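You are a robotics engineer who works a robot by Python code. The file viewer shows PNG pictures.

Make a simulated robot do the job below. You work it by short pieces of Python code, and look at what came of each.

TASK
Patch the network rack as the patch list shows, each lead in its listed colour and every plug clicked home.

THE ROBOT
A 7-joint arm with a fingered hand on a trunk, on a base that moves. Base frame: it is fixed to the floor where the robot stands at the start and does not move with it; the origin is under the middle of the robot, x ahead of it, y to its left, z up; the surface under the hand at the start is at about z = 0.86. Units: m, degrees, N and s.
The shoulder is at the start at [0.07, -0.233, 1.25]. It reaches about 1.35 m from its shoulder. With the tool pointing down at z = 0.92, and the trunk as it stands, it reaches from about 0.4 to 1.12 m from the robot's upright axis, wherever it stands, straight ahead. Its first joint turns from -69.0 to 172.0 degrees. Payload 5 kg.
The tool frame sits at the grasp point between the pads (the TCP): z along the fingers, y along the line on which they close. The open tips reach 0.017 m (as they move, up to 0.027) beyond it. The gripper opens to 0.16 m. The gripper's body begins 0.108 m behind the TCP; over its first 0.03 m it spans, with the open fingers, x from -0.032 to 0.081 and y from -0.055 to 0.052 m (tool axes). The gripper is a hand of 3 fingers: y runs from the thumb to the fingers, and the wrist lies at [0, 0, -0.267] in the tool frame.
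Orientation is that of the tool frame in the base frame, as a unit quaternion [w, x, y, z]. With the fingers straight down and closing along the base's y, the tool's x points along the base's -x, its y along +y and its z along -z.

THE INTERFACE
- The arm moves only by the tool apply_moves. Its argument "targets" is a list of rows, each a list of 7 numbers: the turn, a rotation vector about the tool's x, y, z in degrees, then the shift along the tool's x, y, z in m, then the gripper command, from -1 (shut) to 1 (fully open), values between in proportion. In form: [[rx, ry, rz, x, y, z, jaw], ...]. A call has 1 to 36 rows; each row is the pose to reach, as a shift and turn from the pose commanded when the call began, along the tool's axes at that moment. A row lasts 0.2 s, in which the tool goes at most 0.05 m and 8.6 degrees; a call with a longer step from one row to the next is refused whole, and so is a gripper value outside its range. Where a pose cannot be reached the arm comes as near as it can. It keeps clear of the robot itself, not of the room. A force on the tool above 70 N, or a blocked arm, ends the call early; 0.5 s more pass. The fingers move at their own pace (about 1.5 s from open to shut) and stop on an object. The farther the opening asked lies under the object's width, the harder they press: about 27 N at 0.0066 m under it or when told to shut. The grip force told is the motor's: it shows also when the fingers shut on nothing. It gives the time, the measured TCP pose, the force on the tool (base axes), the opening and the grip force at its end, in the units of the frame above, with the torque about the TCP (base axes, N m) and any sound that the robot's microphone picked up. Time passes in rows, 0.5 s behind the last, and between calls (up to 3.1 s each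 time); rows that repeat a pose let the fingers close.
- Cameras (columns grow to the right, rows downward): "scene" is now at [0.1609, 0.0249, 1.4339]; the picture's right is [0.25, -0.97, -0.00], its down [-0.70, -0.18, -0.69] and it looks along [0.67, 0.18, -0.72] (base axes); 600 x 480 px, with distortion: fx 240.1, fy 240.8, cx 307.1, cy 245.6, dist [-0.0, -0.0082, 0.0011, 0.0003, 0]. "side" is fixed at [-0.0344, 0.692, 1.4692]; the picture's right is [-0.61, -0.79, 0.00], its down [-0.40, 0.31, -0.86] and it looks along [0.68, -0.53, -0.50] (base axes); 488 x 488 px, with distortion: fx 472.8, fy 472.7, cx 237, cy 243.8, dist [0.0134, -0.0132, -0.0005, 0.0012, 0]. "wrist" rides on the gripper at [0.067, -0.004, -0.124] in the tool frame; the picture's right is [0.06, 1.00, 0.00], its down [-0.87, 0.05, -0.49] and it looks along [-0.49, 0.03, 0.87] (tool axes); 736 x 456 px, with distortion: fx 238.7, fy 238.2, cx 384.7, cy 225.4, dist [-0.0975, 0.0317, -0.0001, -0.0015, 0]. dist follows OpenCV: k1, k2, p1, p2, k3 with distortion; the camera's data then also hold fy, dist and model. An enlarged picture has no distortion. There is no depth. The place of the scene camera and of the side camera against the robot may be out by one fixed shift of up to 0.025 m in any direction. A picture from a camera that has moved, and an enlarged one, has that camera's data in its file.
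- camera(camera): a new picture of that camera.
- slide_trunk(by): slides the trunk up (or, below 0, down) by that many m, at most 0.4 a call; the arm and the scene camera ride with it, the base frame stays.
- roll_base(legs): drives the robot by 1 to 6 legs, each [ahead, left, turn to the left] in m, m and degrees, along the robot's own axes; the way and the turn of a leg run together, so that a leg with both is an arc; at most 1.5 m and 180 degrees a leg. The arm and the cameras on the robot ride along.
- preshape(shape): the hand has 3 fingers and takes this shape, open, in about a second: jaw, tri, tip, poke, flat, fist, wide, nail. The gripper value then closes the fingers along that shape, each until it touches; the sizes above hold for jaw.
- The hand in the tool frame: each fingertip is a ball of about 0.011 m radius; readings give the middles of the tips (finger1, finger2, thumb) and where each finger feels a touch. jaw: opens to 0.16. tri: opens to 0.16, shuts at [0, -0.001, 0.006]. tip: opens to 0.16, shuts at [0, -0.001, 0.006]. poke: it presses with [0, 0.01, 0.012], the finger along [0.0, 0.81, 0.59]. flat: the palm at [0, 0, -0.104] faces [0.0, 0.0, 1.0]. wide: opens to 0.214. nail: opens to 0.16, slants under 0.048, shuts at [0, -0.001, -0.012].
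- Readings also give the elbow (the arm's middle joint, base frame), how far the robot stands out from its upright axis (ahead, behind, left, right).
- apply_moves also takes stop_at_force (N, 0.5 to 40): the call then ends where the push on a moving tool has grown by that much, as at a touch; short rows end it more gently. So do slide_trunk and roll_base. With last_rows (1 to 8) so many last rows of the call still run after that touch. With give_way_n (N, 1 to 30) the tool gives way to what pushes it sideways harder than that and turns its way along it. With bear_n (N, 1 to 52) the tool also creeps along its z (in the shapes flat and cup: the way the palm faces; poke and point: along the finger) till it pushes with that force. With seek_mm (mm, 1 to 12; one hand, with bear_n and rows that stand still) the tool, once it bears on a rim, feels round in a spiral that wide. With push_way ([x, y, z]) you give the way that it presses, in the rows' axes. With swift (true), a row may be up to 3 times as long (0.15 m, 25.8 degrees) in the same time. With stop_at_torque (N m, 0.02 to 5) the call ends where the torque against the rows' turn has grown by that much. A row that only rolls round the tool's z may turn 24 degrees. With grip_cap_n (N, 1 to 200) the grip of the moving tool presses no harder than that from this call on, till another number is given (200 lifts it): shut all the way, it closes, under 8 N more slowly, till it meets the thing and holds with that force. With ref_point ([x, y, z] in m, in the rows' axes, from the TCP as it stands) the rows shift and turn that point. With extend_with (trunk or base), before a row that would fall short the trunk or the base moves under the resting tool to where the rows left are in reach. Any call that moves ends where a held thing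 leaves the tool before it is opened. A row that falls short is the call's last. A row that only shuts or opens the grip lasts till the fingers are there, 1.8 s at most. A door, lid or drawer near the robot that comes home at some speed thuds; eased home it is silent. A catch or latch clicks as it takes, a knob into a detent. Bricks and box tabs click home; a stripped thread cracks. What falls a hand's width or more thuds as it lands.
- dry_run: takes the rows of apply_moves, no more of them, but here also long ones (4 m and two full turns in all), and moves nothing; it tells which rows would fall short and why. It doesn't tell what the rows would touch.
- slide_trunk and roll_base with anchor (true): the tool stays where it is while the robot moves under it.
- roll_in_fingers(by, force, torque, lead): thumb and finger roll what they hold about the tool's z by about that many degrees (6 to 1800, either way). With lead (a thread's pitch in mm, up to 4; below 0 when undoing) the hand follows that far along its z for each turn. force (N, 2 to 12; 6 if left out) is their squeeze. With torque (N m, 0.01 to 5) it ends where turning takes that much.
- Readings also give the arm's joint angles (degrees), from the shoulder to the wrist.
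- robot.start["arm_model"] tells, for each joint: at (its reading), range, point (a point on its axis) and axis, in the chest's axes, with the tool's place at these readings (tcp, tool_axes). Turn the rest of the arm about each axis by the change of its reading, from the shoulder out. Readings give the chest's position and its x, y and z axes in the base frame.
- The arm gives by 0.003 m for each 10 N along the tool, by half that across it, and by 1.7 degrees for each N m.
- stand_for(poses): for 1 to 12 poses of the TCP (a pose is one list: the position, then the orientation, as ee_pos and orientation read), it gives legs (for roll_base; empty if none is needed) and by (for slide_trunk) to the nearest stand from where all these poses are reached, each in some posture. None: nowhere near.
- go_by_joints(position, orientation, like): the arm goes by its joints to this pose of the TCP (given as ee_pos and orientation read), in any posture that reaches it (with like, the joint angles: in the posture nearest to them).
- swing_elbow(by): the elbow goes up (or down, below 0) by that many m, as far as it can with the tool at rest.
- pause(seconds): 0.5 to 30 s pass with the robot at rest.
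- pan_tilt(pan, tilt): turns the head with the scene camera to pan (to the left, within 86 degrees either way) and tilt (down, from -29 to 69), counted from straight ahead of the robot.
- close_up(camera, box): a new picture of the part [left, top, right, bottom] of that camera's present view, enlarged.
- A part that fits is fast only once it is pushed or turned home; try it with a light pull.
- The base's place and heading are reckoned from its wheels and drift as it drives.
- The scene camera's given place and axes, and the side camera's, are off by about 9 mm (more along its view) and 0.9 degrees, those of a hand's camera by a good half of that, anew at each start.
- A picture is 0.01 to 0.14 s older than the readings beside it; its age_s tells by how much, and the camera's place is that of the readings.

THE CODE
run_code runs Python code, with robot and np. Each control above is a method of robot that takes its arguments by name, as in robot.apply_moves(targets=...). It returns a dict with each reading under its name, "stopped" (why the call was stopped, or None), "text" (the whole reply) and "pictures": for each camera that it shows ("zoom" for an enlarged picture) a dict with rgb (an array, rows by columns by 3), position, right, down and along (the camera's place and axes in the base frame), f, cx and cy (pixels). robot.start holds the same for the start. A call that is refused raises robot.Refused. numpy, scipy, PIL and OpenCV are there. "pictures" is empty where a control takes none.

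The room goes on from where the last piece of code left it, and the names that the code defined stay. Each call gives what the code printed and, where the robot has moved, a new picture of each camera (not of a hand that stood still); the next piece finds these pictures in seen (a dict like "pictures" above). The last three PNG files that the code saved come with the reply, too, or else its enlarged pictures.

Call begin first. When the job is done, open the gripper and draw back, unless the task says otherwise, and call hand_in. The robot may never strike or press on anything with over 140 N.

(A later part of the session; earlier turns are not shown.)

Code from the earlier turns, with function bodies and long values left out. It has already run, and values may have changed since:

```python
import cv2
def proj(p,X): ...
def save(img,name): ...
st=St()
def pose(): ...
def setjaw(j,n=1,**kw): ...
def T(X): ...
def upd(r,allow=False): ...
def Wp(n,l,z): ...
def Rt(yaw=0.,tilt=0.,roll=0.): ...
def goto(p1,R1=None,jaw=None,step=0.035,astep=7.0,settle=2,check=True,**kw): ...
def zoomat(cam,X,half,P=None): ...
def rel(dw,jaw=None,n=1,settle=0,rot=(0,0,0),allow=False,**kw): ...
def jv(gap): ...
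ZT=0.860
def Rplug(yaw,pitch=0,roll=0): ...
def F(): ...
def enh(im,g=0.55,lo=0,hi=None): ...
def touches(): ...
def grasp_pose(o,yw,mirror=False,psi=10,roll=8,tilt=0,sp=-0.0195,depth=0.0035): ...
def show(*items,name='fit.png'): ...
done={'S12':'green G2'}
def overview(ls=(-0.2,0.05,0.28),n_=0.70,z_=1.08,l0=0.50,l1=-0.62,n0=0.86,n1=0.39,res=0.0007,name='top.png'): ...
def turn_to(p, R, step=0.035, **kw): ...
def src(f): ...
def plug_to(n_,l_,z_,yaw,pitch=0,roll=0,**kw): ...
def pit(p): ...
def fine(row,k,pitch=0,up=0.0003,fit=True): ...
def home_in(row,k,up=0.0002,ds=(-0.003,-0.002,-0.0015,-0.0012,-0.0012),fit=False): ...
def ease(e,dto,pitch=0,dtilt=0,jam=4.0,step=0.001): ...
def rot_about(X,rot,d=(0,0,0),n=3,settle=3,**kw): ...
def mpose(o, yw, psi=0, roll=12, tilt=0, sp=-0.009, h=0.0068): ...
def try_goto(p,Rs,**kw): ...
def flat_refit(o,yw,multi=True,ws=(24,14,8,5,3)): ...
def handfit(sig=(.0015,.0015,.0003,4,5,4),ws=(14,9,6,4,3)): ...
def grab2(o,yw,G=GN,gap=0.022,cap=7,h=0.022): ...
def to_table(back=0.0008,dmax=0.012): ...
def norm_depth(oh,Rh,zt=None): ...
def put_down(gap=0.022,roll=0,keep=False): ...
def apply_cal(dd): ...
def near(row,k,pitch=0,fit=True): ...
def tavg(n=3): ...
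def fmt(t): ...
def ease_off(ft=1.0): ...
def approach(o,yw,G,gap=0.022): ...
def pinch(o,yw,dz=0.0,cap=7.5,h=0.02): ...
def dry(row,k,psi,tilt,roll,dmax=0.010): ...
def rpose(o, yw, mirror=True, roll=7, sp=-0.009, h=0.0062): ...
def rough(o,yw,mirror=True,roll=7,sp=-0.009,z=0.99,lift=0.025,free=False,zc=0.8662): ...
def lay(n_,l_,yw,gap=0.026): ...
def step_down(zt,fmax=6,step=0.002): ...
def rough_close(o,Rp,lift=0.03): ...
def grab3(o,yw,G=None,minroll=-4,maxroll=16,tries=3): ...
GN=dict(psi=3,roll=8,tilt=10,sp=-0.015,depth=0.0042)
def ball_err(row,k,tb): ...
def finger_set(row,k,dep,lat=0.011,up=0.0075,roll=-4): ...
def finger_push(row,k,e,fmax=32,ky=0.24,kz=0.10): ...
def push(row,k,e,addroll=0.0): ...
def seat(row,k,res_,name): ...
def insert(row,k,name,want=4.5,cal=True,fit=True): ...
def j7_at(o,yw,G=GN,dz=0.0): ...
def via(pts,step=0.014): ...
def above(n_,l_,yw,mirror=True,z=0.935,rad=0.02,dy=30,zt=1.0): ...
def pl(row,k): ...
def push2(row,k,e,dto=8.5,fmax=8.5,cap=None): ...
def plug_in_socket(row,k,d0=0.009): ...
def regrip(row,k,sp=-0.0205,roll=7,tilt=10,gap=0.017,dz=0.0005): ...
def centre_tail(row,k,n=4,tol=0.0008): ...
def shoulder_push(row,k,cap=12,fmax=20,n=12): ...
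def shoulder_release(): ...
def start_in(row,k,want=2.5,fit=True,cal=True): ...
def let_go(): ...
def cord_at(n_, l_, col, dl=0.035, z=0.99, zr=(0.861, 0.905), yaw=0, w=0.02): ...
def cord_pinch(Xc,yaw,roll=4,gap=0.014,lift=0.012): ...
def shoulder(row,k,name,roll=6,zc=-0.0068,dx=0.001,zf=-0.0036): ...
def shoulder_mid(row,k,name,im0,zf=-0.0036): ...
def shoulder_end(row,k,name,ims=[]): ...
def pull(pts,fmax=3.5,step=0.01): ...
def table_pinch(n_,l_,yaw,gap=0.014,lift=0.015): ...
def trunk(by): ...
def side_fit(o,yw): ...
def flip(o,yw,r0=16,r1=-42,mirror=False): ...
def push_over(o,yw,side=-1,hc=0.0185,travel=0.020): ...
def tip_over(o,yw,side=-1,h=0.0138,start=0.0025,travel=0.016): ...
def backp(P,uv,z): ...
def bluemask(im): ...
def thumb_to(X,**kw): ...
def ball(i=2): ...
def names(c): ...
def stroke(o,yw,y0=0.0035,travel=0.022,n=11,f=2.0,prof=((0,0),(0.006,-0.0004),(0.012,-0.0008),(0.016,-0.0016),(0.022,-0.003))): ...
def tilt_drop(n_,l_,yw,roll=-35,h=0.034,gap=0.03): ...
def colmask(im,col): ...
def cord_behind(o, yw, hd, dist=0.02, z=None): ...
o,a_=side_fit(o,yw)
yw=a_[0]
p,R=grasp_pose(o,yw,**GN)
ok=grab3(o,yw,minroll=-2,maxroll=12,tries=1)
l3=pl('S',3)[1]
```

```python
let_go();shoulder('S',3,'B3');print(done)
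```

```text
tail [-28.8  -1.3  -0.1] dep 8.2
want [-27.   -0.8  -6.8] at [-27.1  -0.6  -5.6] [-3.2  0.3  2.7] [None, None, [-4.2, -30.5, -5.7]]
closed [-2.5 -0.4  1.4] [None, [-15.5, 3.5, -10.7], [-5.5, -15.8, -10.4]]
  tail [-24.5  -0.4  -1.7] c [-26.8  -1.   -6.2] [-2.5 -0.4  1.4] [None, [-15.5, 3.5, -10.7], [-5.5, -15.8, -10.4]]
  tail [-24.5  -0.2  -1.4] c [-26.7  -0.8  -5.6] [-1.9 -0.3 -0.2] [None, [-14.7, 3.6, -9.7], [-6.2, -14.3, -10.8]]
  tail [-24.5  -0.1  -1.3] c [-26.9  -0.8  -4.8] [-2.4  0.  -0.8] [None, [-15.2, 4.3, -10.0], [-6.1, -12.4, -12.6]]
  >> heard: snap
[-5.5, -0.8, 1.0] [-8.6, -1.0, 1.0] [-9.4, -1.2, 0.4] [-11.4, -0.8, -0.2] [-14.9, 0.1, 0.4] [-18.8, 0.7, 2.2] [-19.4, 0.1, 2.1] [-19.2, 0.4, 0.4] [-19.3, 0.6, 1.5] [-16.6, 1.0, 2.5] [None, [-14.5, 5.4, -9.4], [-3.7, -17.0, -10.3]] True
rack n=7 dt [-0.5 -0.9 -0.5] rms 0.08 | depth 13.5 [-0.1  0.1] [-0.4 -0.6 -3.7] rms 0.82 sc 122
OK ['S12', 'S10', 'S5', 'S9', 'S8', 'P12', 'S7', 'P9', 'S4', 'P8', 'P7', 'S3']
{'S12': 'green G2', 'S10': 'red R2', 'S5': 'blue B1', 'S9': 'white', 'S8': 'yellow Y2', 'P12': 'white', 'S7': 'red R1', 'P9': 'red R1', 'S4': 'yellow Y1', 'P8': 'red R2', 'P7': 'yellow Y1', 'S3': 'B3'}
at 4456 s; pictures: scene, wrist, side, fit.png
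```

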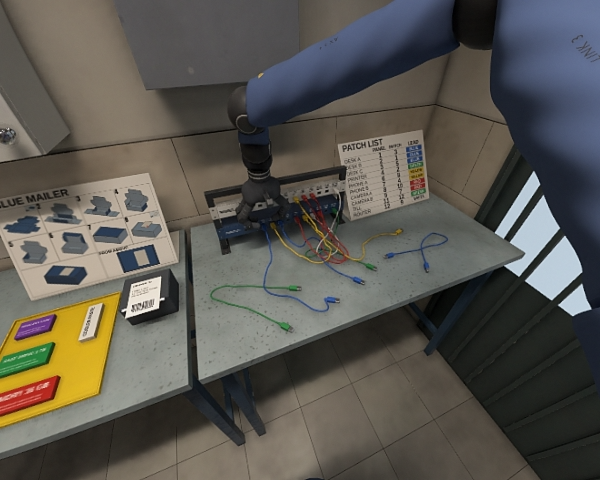

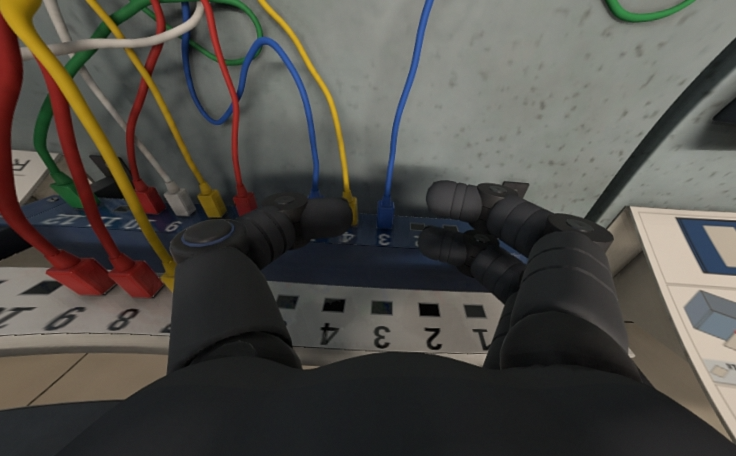

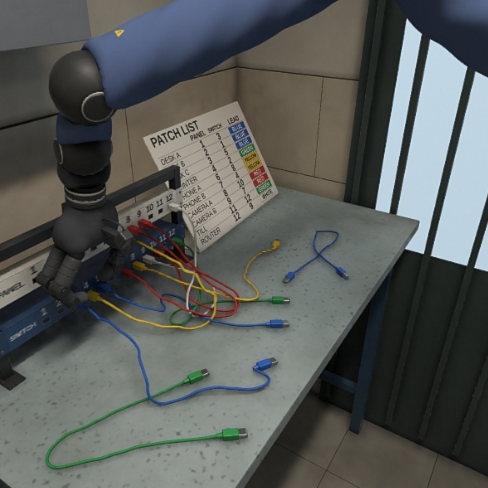

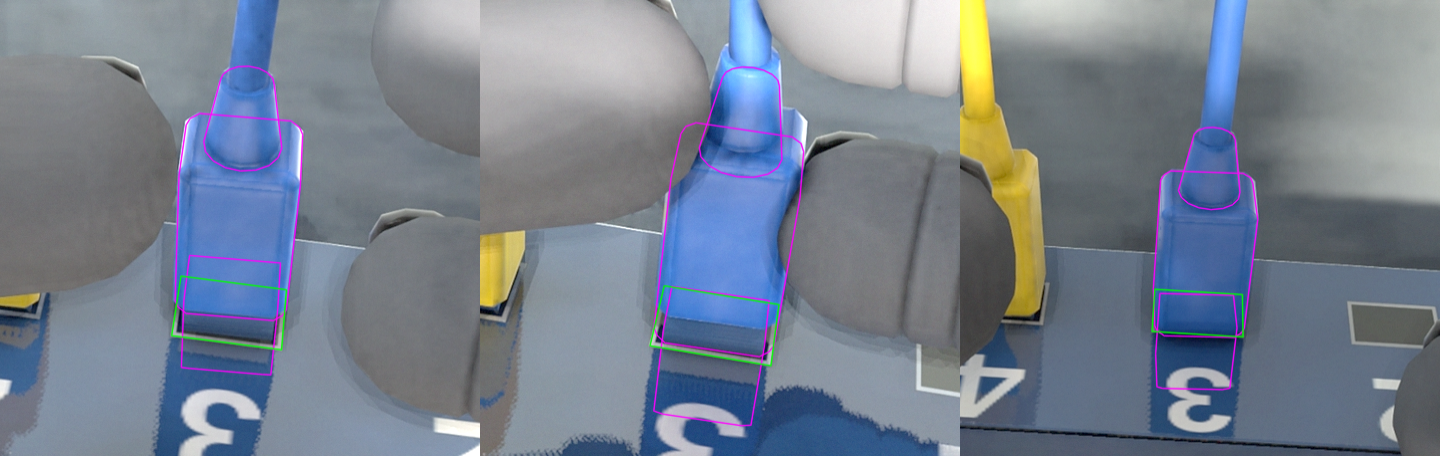

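```python
p,R=pose();goto(Wp(0.72,0.25,1.04),R,settle=0)
st.col='green'
o,yw=above(0.467,0.273,-142,mirror=True,z=0.925,zt=1.02)
o,a_=side_fit(o,yw);yw=a_[0];print(T(o),a_,st.r['joint angles'])
```

```text
found [0.46   0.2669 0.866 ] -140 0.59
plug [0.4594 0.2671 0.8653] yaw -141.0 rms 0.93 sc 128 dz -3.0 | 126 [0.4596 0.2667 0.8662] [-140.3    3.9    4.9] 0.68
125 [0.4601 0.2673 0.8636] [-140.7    1.7    2. ] 0.87
114 [0.46   0.2671 0.8664] [-140.7    6.6   85.7] 0.72
[0.4596 0.2667 0.8663] [-140.3246    3.9146    4.9143] [119.6, 12.6, -119.1, 134.7, -61.4, 3.3, 64.1]
at 4466 s; pictures: scene, wrist, side, fit.png
```

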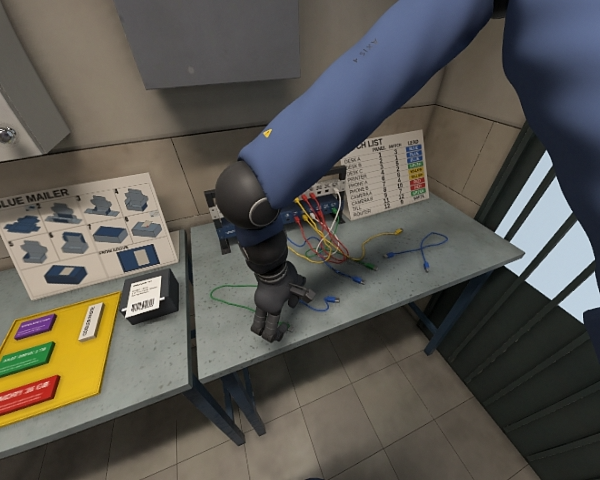

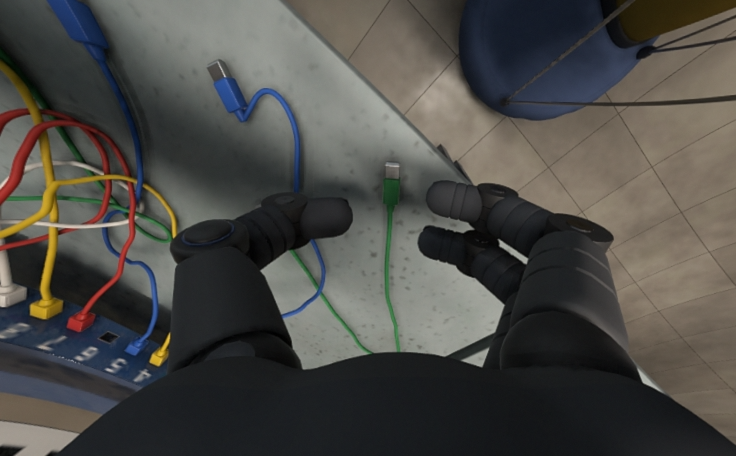

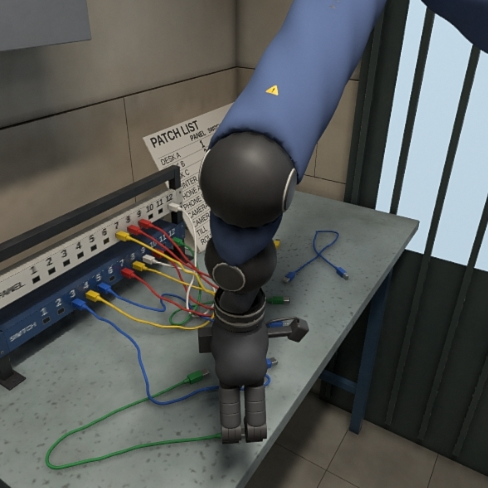

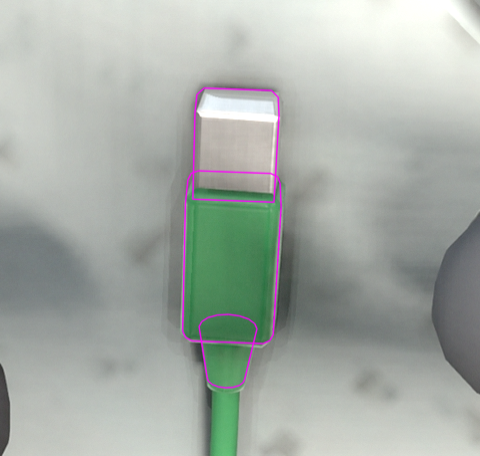

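```python
st.col='blue'
o,yw=above(0.497,0.125,-122,mirror=True,z=0.925,zt=0.96)
o,a_=side_fit(o,yw);yw=a_[0];print(T(o),a_)
```

```text
found [0.4931 0.1168 0.866 ] -120 0.59
plug [0.492  0.1164 0.8656] yaw -121.1 rms 0.71 sc 145 dz -0.9 | 149 [0.4919 0.116  0.867 ] [-121.3    2.7    3.5] 0.71
149 [0.4919 0.116  0.8671] [-121.3    2.8    3.3] 0.68
121 [0.4921 0.1167 0.8659] [-121.6    2.    79.6] 0.65
[0.4921 0.1163 0.8662] [-121.3045    2.6617    3.4919]
at 4471 s; pictures: scene, wrist, side, fit.png
```

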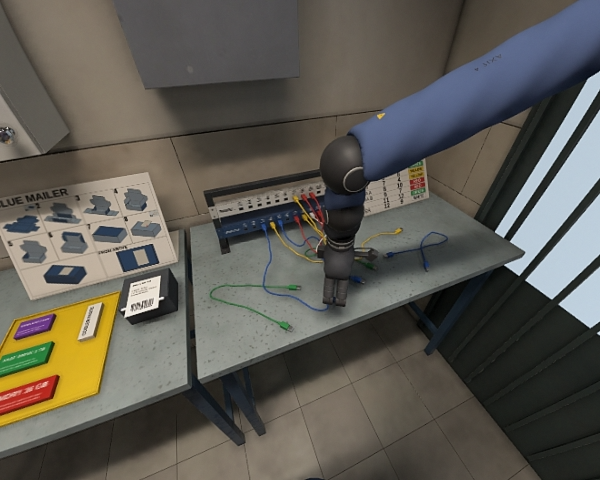

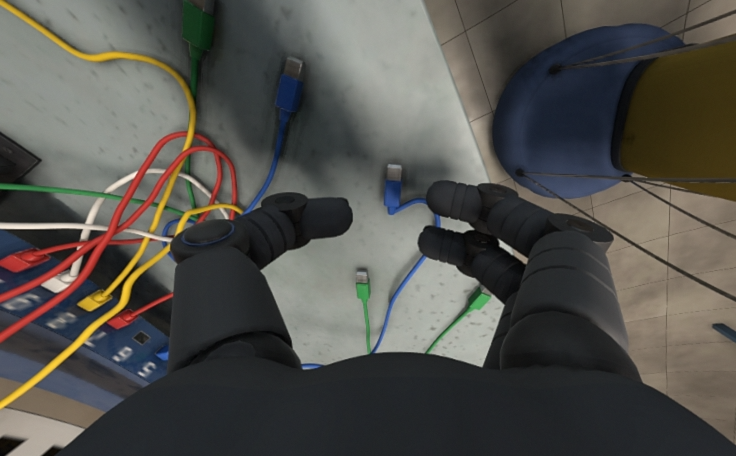

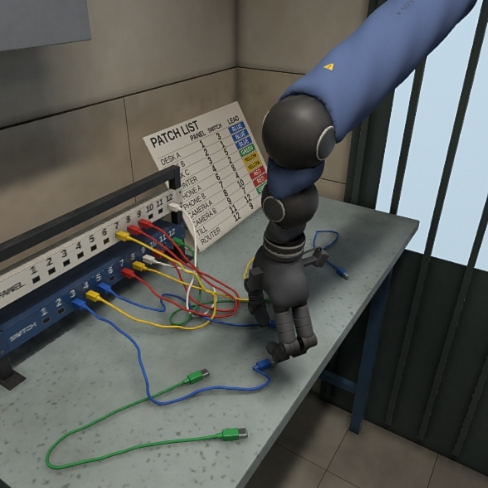

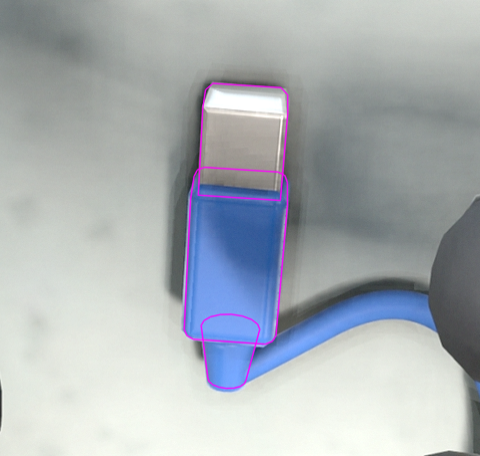

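```python
p,R=rpose(o,yw,True,7,-0.009);fw=Rplug(yw)[:,0]
goto(p+fw*0.026+[0,0,0.02],R,jaw=jv(0.028),step=0.015,settle=3,stop_at_force=4);upd(robot.pause(seconds=0.5))
step_down(p[2]-0.001,fmax=2.5)
im0=enh(zoomat('wrist',o-fw*0.01,70)['rgb'],0.7)
rel(-fw*0.036,n=14,settle=2,stop_at_force=5);rel([0,0,0.012],n=4,settle=1);upd(robot.pause(seconds=0.5))
show(im0,enh(zoomat('wrist',o-fw*0.01,70)['rgb'],0.7))
```

```text
0.8831:[-0.3, -0.1, 0.0] 0.8813:[-0.2, 0.0, -0.1] 0.8798:[0.2, 0.0, -0.1] 0.8779:[0.0, 0.1, -0.3] 0.8757:[-0.0, -0.1, 0.2] 0.8734:[0.3, -0.4, 0.1] 0.8717:[-0.3, 0.2, 0.1] 0.8705:[0.5, -0.7, -0.2] 0.8667:[-0.0, -0.3, 0.0] 0.8668:[0.5, -0.1, -0.1] 0.8636:[-0.1, -0.0, 0.3] [None, None, None]
at 4489 s; pictures: scene, wrist, side, fit.png
```

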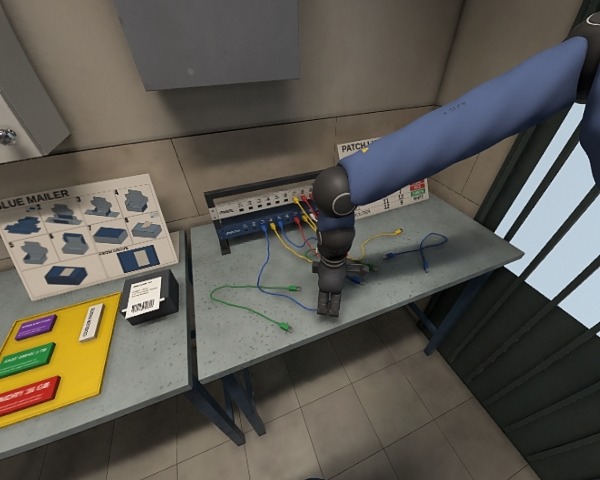

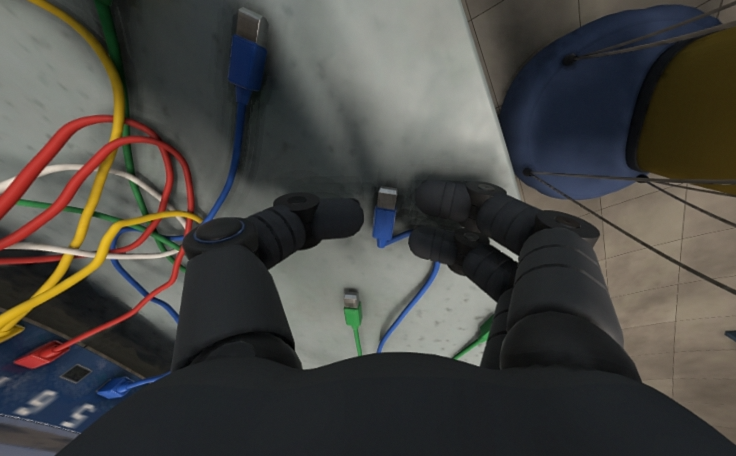

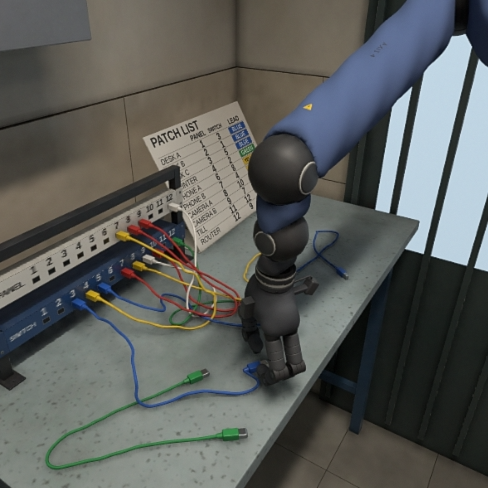

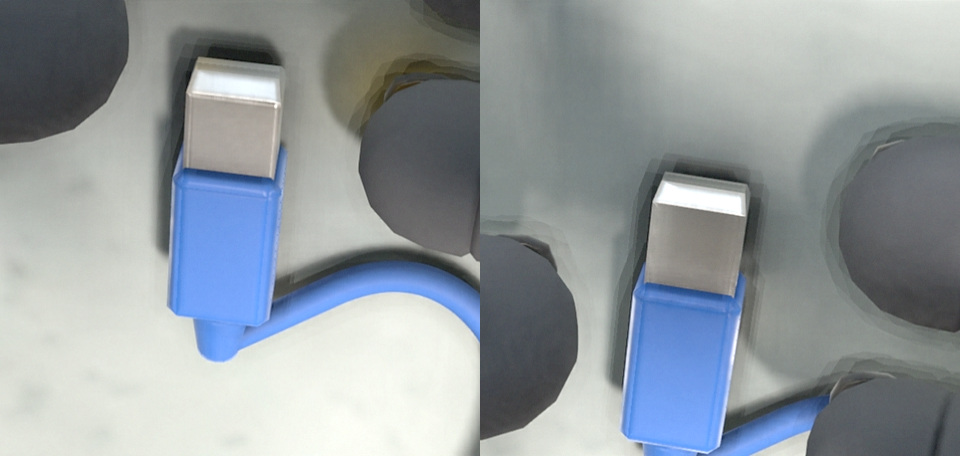

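```python
rel([0,0,0.10],n=5,settle=0)
turn_to(Wp(0.60,0.2,1.05),Rt(0,-6))
overview(ls=(0.16,0.32),n_=0.60,z_=1.05,l0=0.55,l1=-0.05,n0=0.84,n1=0.40,res=0.0005)
save(enh(zoomat('side',Wp(0.66,0.26,ZT),90)['rgb'],0.8),'z.png')
```

```text
at 4499 s; pictures: scene, wrist, side, top.png, z.png
```

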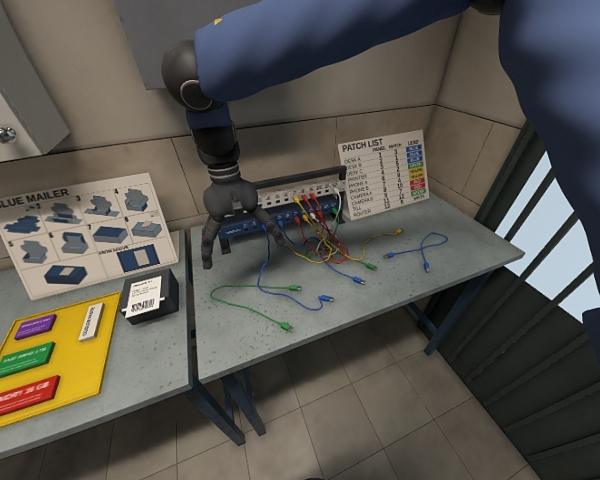

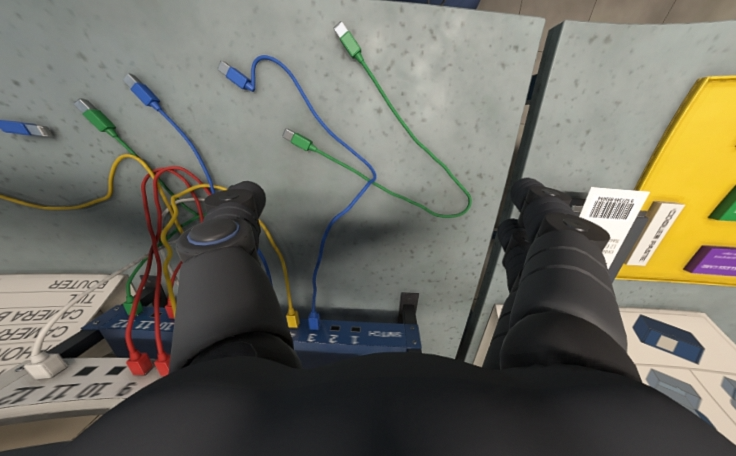

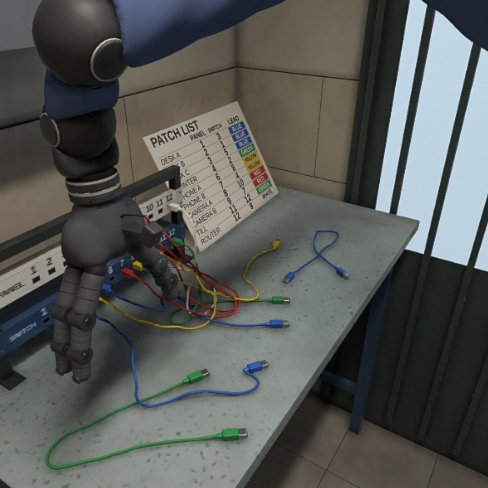

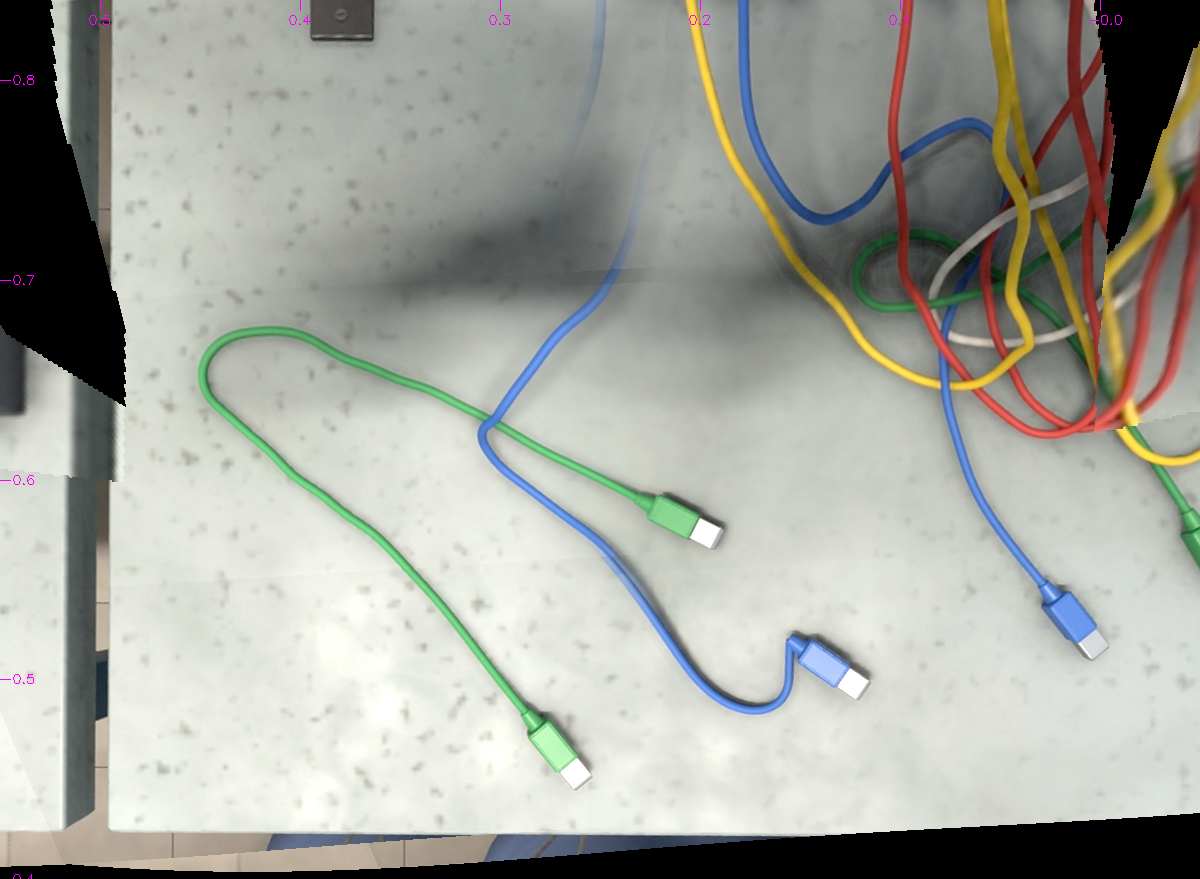

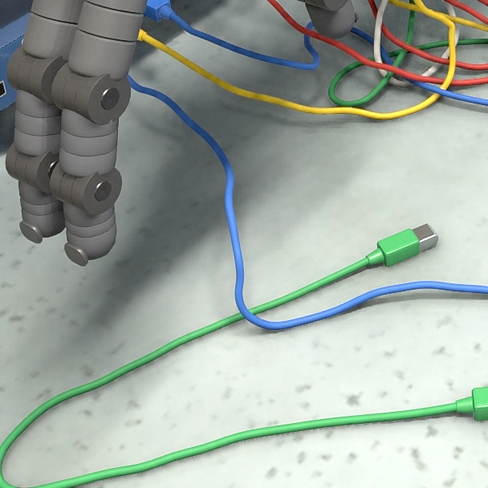

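```python
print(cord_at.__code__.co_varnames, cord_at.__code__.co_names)
r_=cord_at(0.662,0.28,'blue',yaw=-38);print(r_)
```

```text
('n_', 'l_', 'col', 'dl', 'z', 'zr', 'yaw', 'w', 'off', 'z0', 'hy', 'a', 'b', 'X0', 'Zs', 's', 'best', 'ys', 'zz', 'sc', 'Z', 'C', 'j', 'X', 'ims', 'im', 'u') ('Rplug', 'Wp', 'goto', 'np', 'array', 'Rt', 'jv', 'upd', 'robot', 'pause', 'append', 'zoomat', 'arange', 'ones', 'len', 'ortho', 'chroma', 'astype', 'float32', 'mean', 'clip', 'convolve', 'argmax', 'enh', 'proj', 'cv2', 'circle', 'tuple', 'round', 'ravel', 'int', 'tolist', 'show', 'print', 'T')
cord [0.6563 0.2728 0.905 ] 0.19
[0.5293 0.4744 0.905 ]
at 4504 s; pictures: scene, wrist, side, fit.png
```

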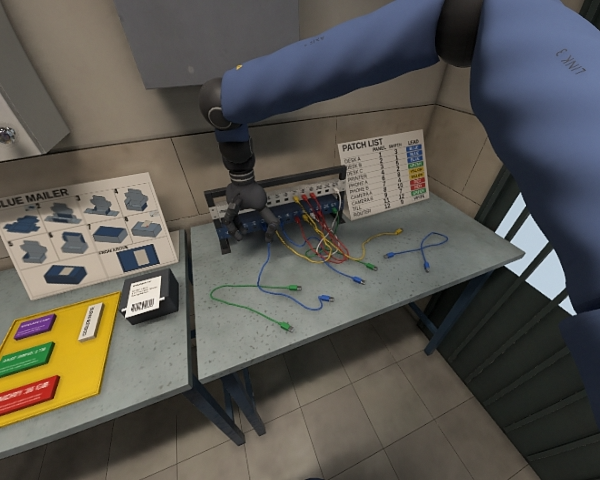

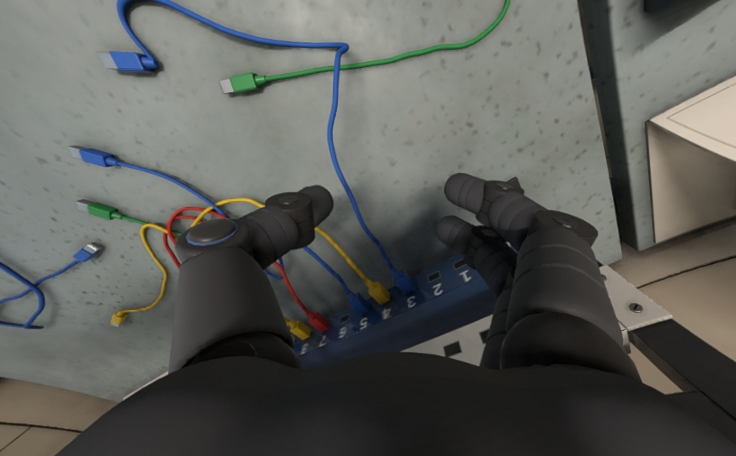

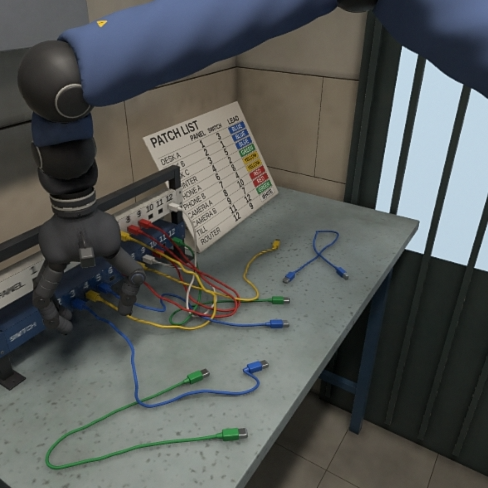

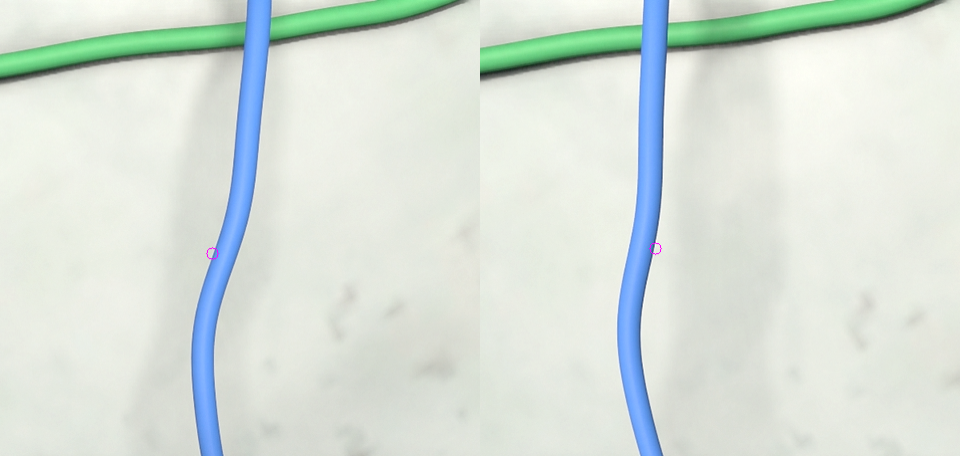

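```python
Xa=cord_at(0.655,0.272,'blue',yaw=-38,zr=(0.861,0.95),z=1.0,z0=0.91)
Xb_=cord_at(0.625,0.295,'blue',yaw=-38,zr=(0.861,0.95),z=1.0,z0=0.89)
```

```text
cord [0.6557 0.2729 0.925 ] 0.90
cord [0.6275 0.2982 0.918 ] 1.00
at 4514 s; pictures: scene, wrist, side, fit.png
```

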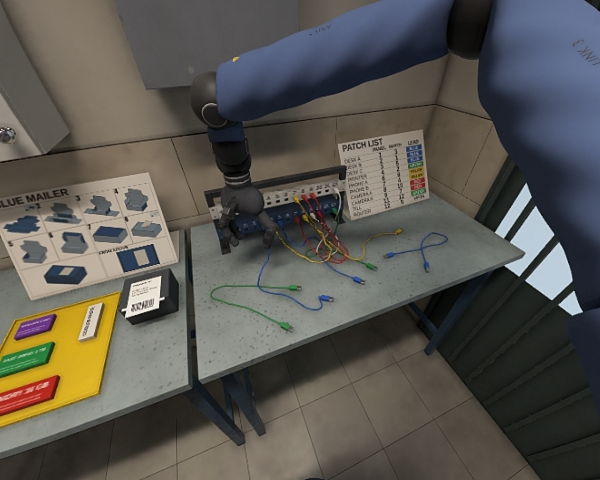

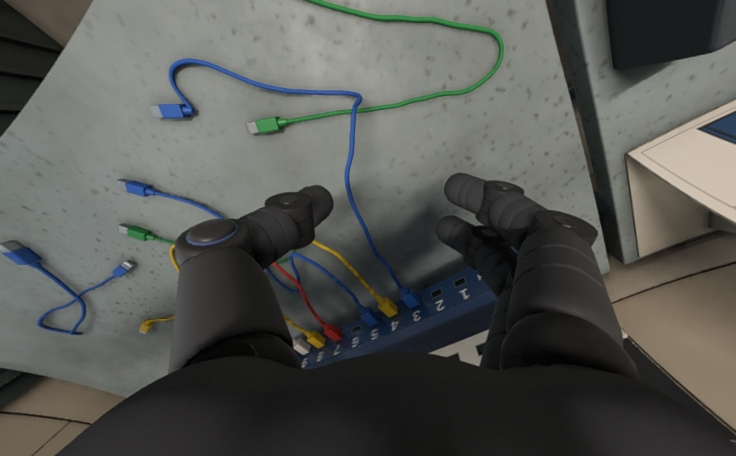

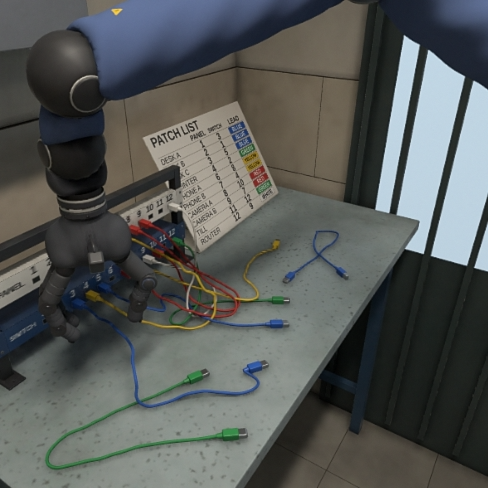

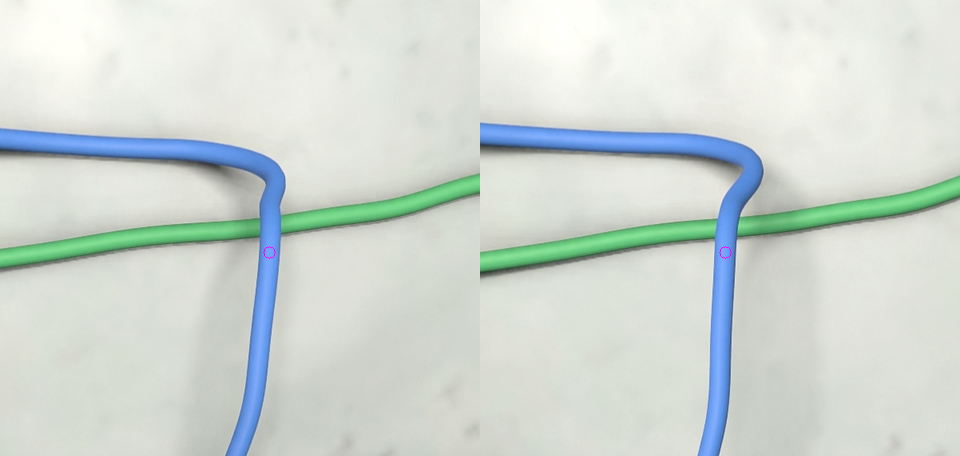

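```python
Xc=Xb_+(Xa-Xb_)*0.35
cord_pinch(Xc,-41,roll=2,gap=0.02,lift=0.015)
```

```text
[0.6369 0.2919 0.9144] [-0.1  0.3  0.3]
[None, None, None] [ 0.1 -0.  -0.2]
at 4530 s; pictures: scene, wrist, side, fit.png
```

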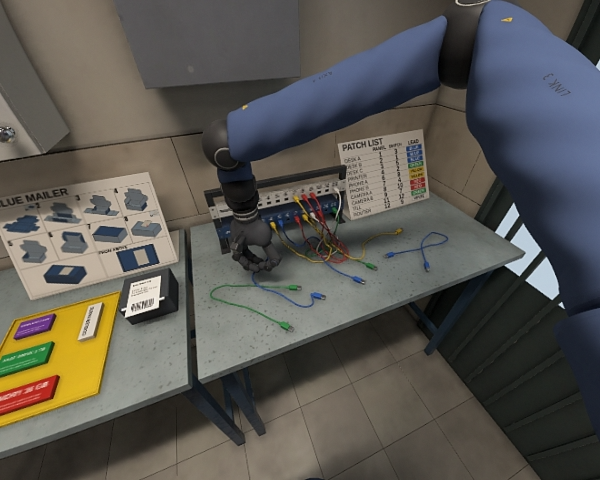

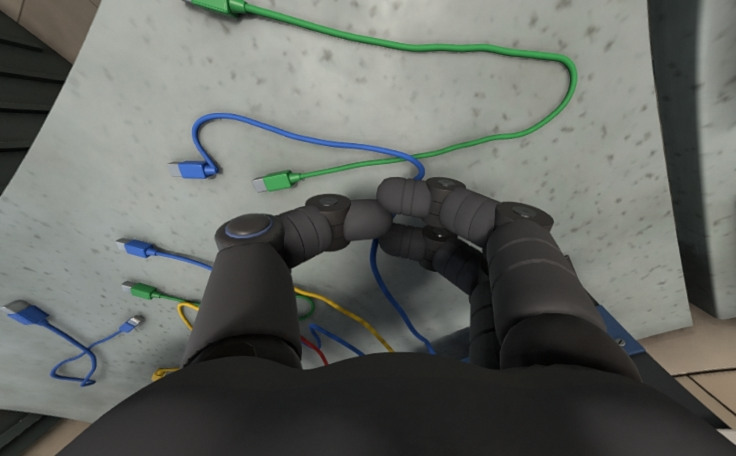

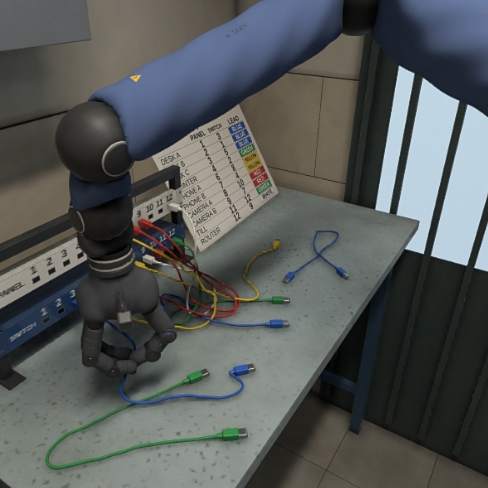

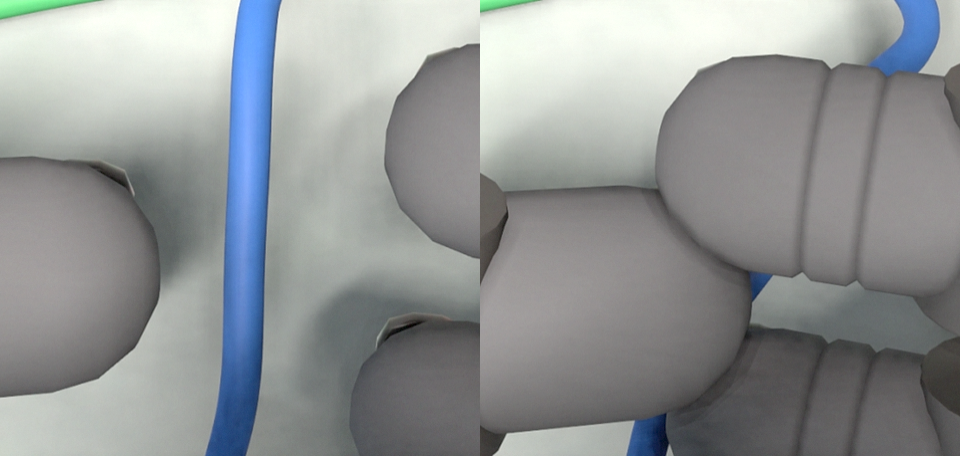

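```python
goto(Wp(0.63,0.25,0.965),Rt(-22,0,2),step=0.012,settle=0,stop_at_force=4)
goto(Wp(0.635,0.19,0.975),Rt(5,0,2),step=0.012,settle=2,stop_at_force=4);upd(robot.pause(seconds=0.5));print(F())
```

```text
[ 0.4  0.2 -0.8]
at 4537 s; pictures: scene, wrist, side
```

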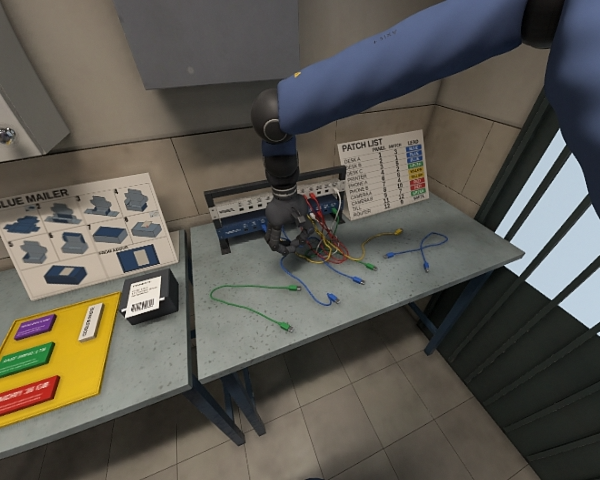

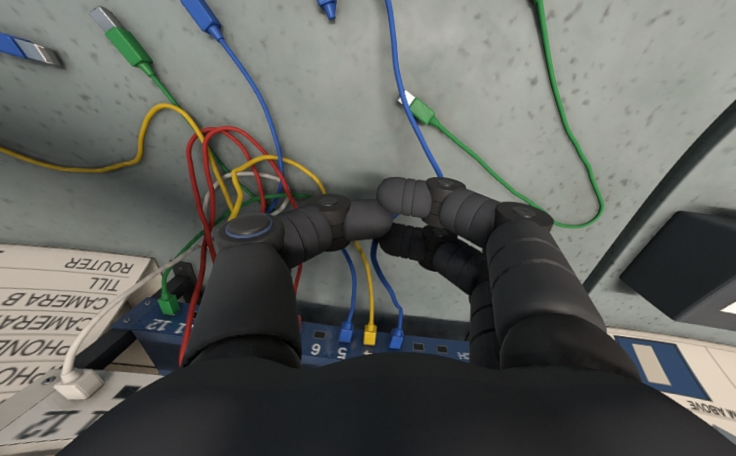

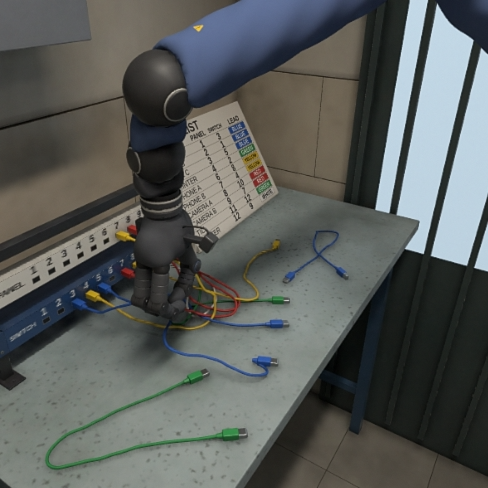

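```python
goto(Wp(0.675,0.135,0.945),Rt(25,0,2),step=0.012,settle=1,stop_at_force=4)
goto(Wp(0.682,0.125,0.93),Rt(28,0,2),step=0.008,settle=2,stop_at_force=4);print(F())
setjaw(jv(0.025),n=3);upd(robot.pause(seconds=0.8));rel([0,0,0.09],n=8,settle=0,stop_at_force=4)
overview(ls=(0.18,),n_=0.60,z_=1.06,l0=0.50,l1=-0.10,n0=0.84,n1=0.40,res=0.0005)
```

```text
[ 0.  -0.1  0.2]
at 4551 s; pictures: scene, wrist, side, top.png
```

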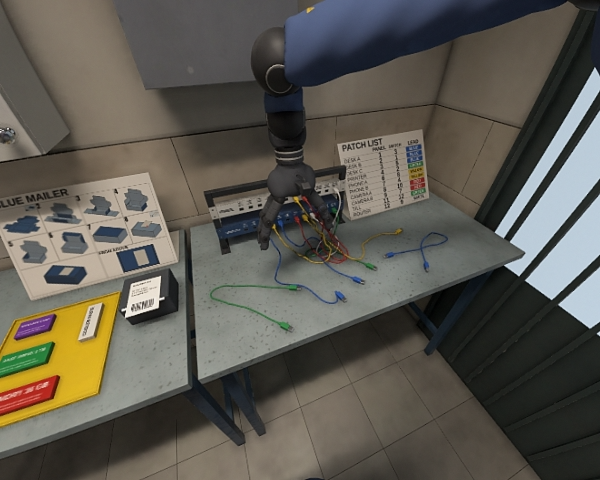

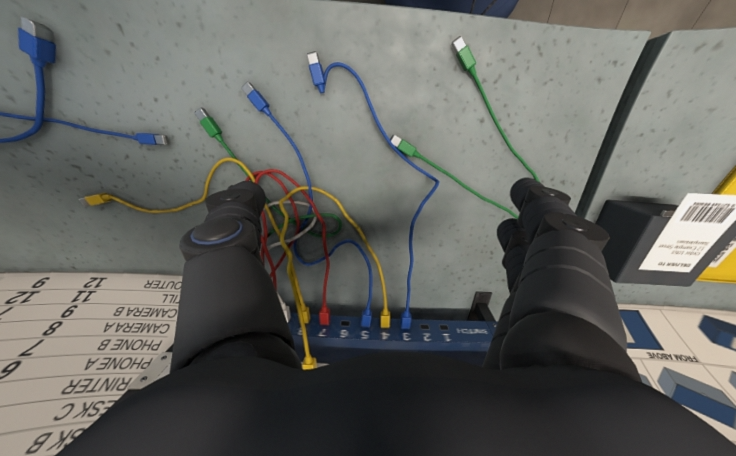

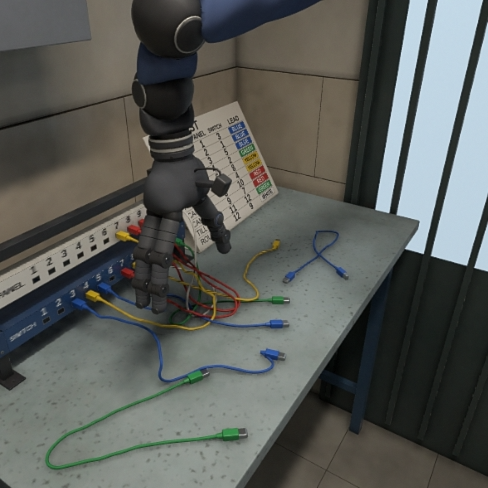

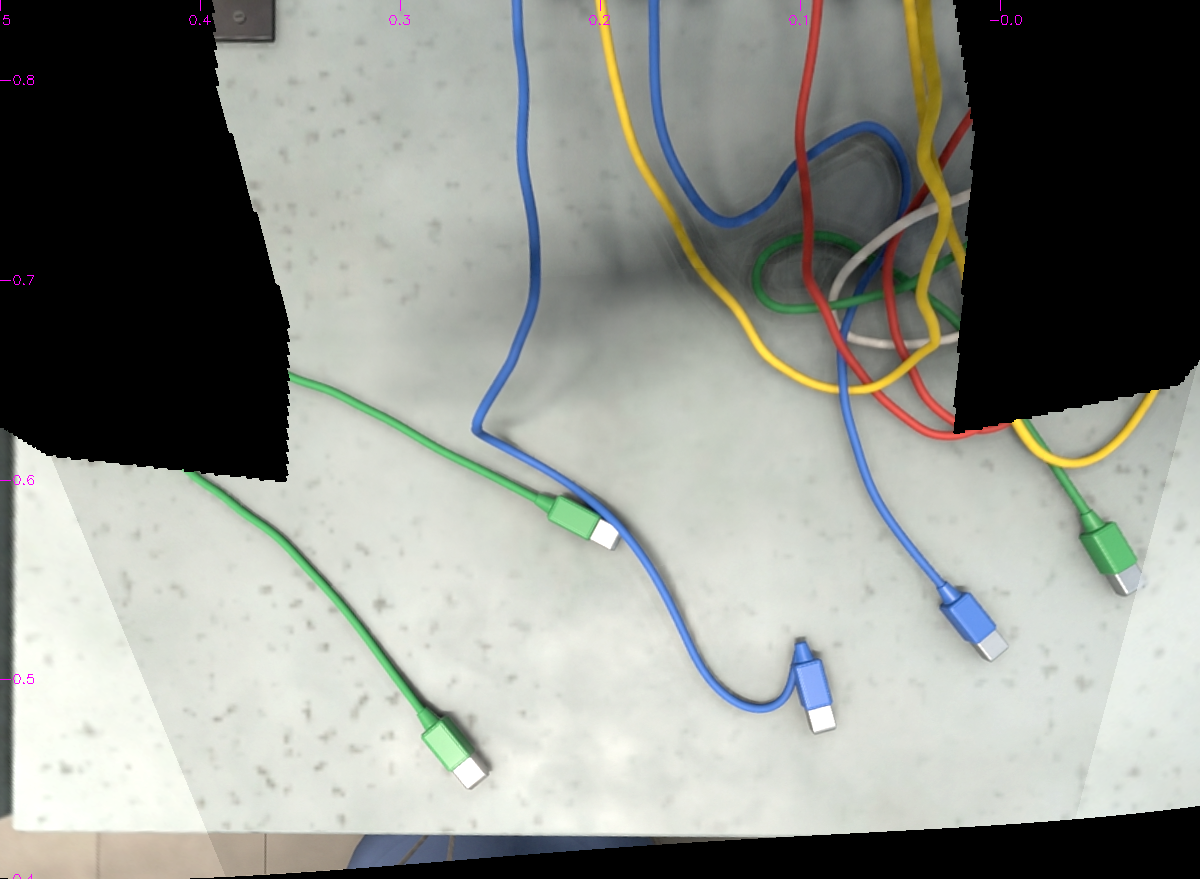

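```python
st.col='green'
R=Rt(64,0,0);turn_to(Wp(0.643,0.335,1.0),R,jaw=jv(0.03));goto(Wp(0.643,0.335,0.93),R,settle=3,stop_at_force=4);upd(robot.pause(seconds=0.6))
def cord_near(X,col,z=ZT+0.003,rad=0.012):
    Z=zoomat('wrist',X,62)
    for k in('along','right','down','position'): Z[k]=np.array(Z[k])
    vs,us=np.nonzero(colmask(Z['rgb'],col));D=Z['along']+np.outer((us-Z['cx'])/Z['f'],Z['right'])+np.outer((vs-Z['cy'])/Z['f'],Z['down']);Q=Z['position']+D*((z-Z['position'][2])/D[:,2])[:,None]
    dd=np.linalg.norm((Q-X)[:,:2],axis=1);c=Q[dd.argmin()];Q=Q[np.linalg.norm(Q-c,axis=1)<rad];c=Q.mean(0);e=T(np.linalg.svd(Q-c,full_matrices=False)[2][0])
    im=enh(Z['rgb'],0.7).copy();cv2.circle(im,tuple(int(x) for x in proj(Z,c)[0]),5,(255,0,255),1);show(im,name='c.png')
    return T(c),np.degrees(np.arctan2(e[1],e[0]))%180
c_,h_=cord_near(Wp(0.643,0.335,ZT),'green');print(c_,h_)
table_pinch(c_[0],c_[1],h_,lift=0.01)
```

```text
[0.6413 0.3352 0.863 ] 67.10533156383606
[0.6417 0.3347 0.8593] [ 0.4 -0.4 -0.6]
[0.6421 0.3344 0.8596] [-0.7 -1.1  3. ] [None, None, None]
[None, None, None] [-0.2  0.  -0.3]
at 4570 s; pictures: scene, wrist, side, c.png, fit.png
```

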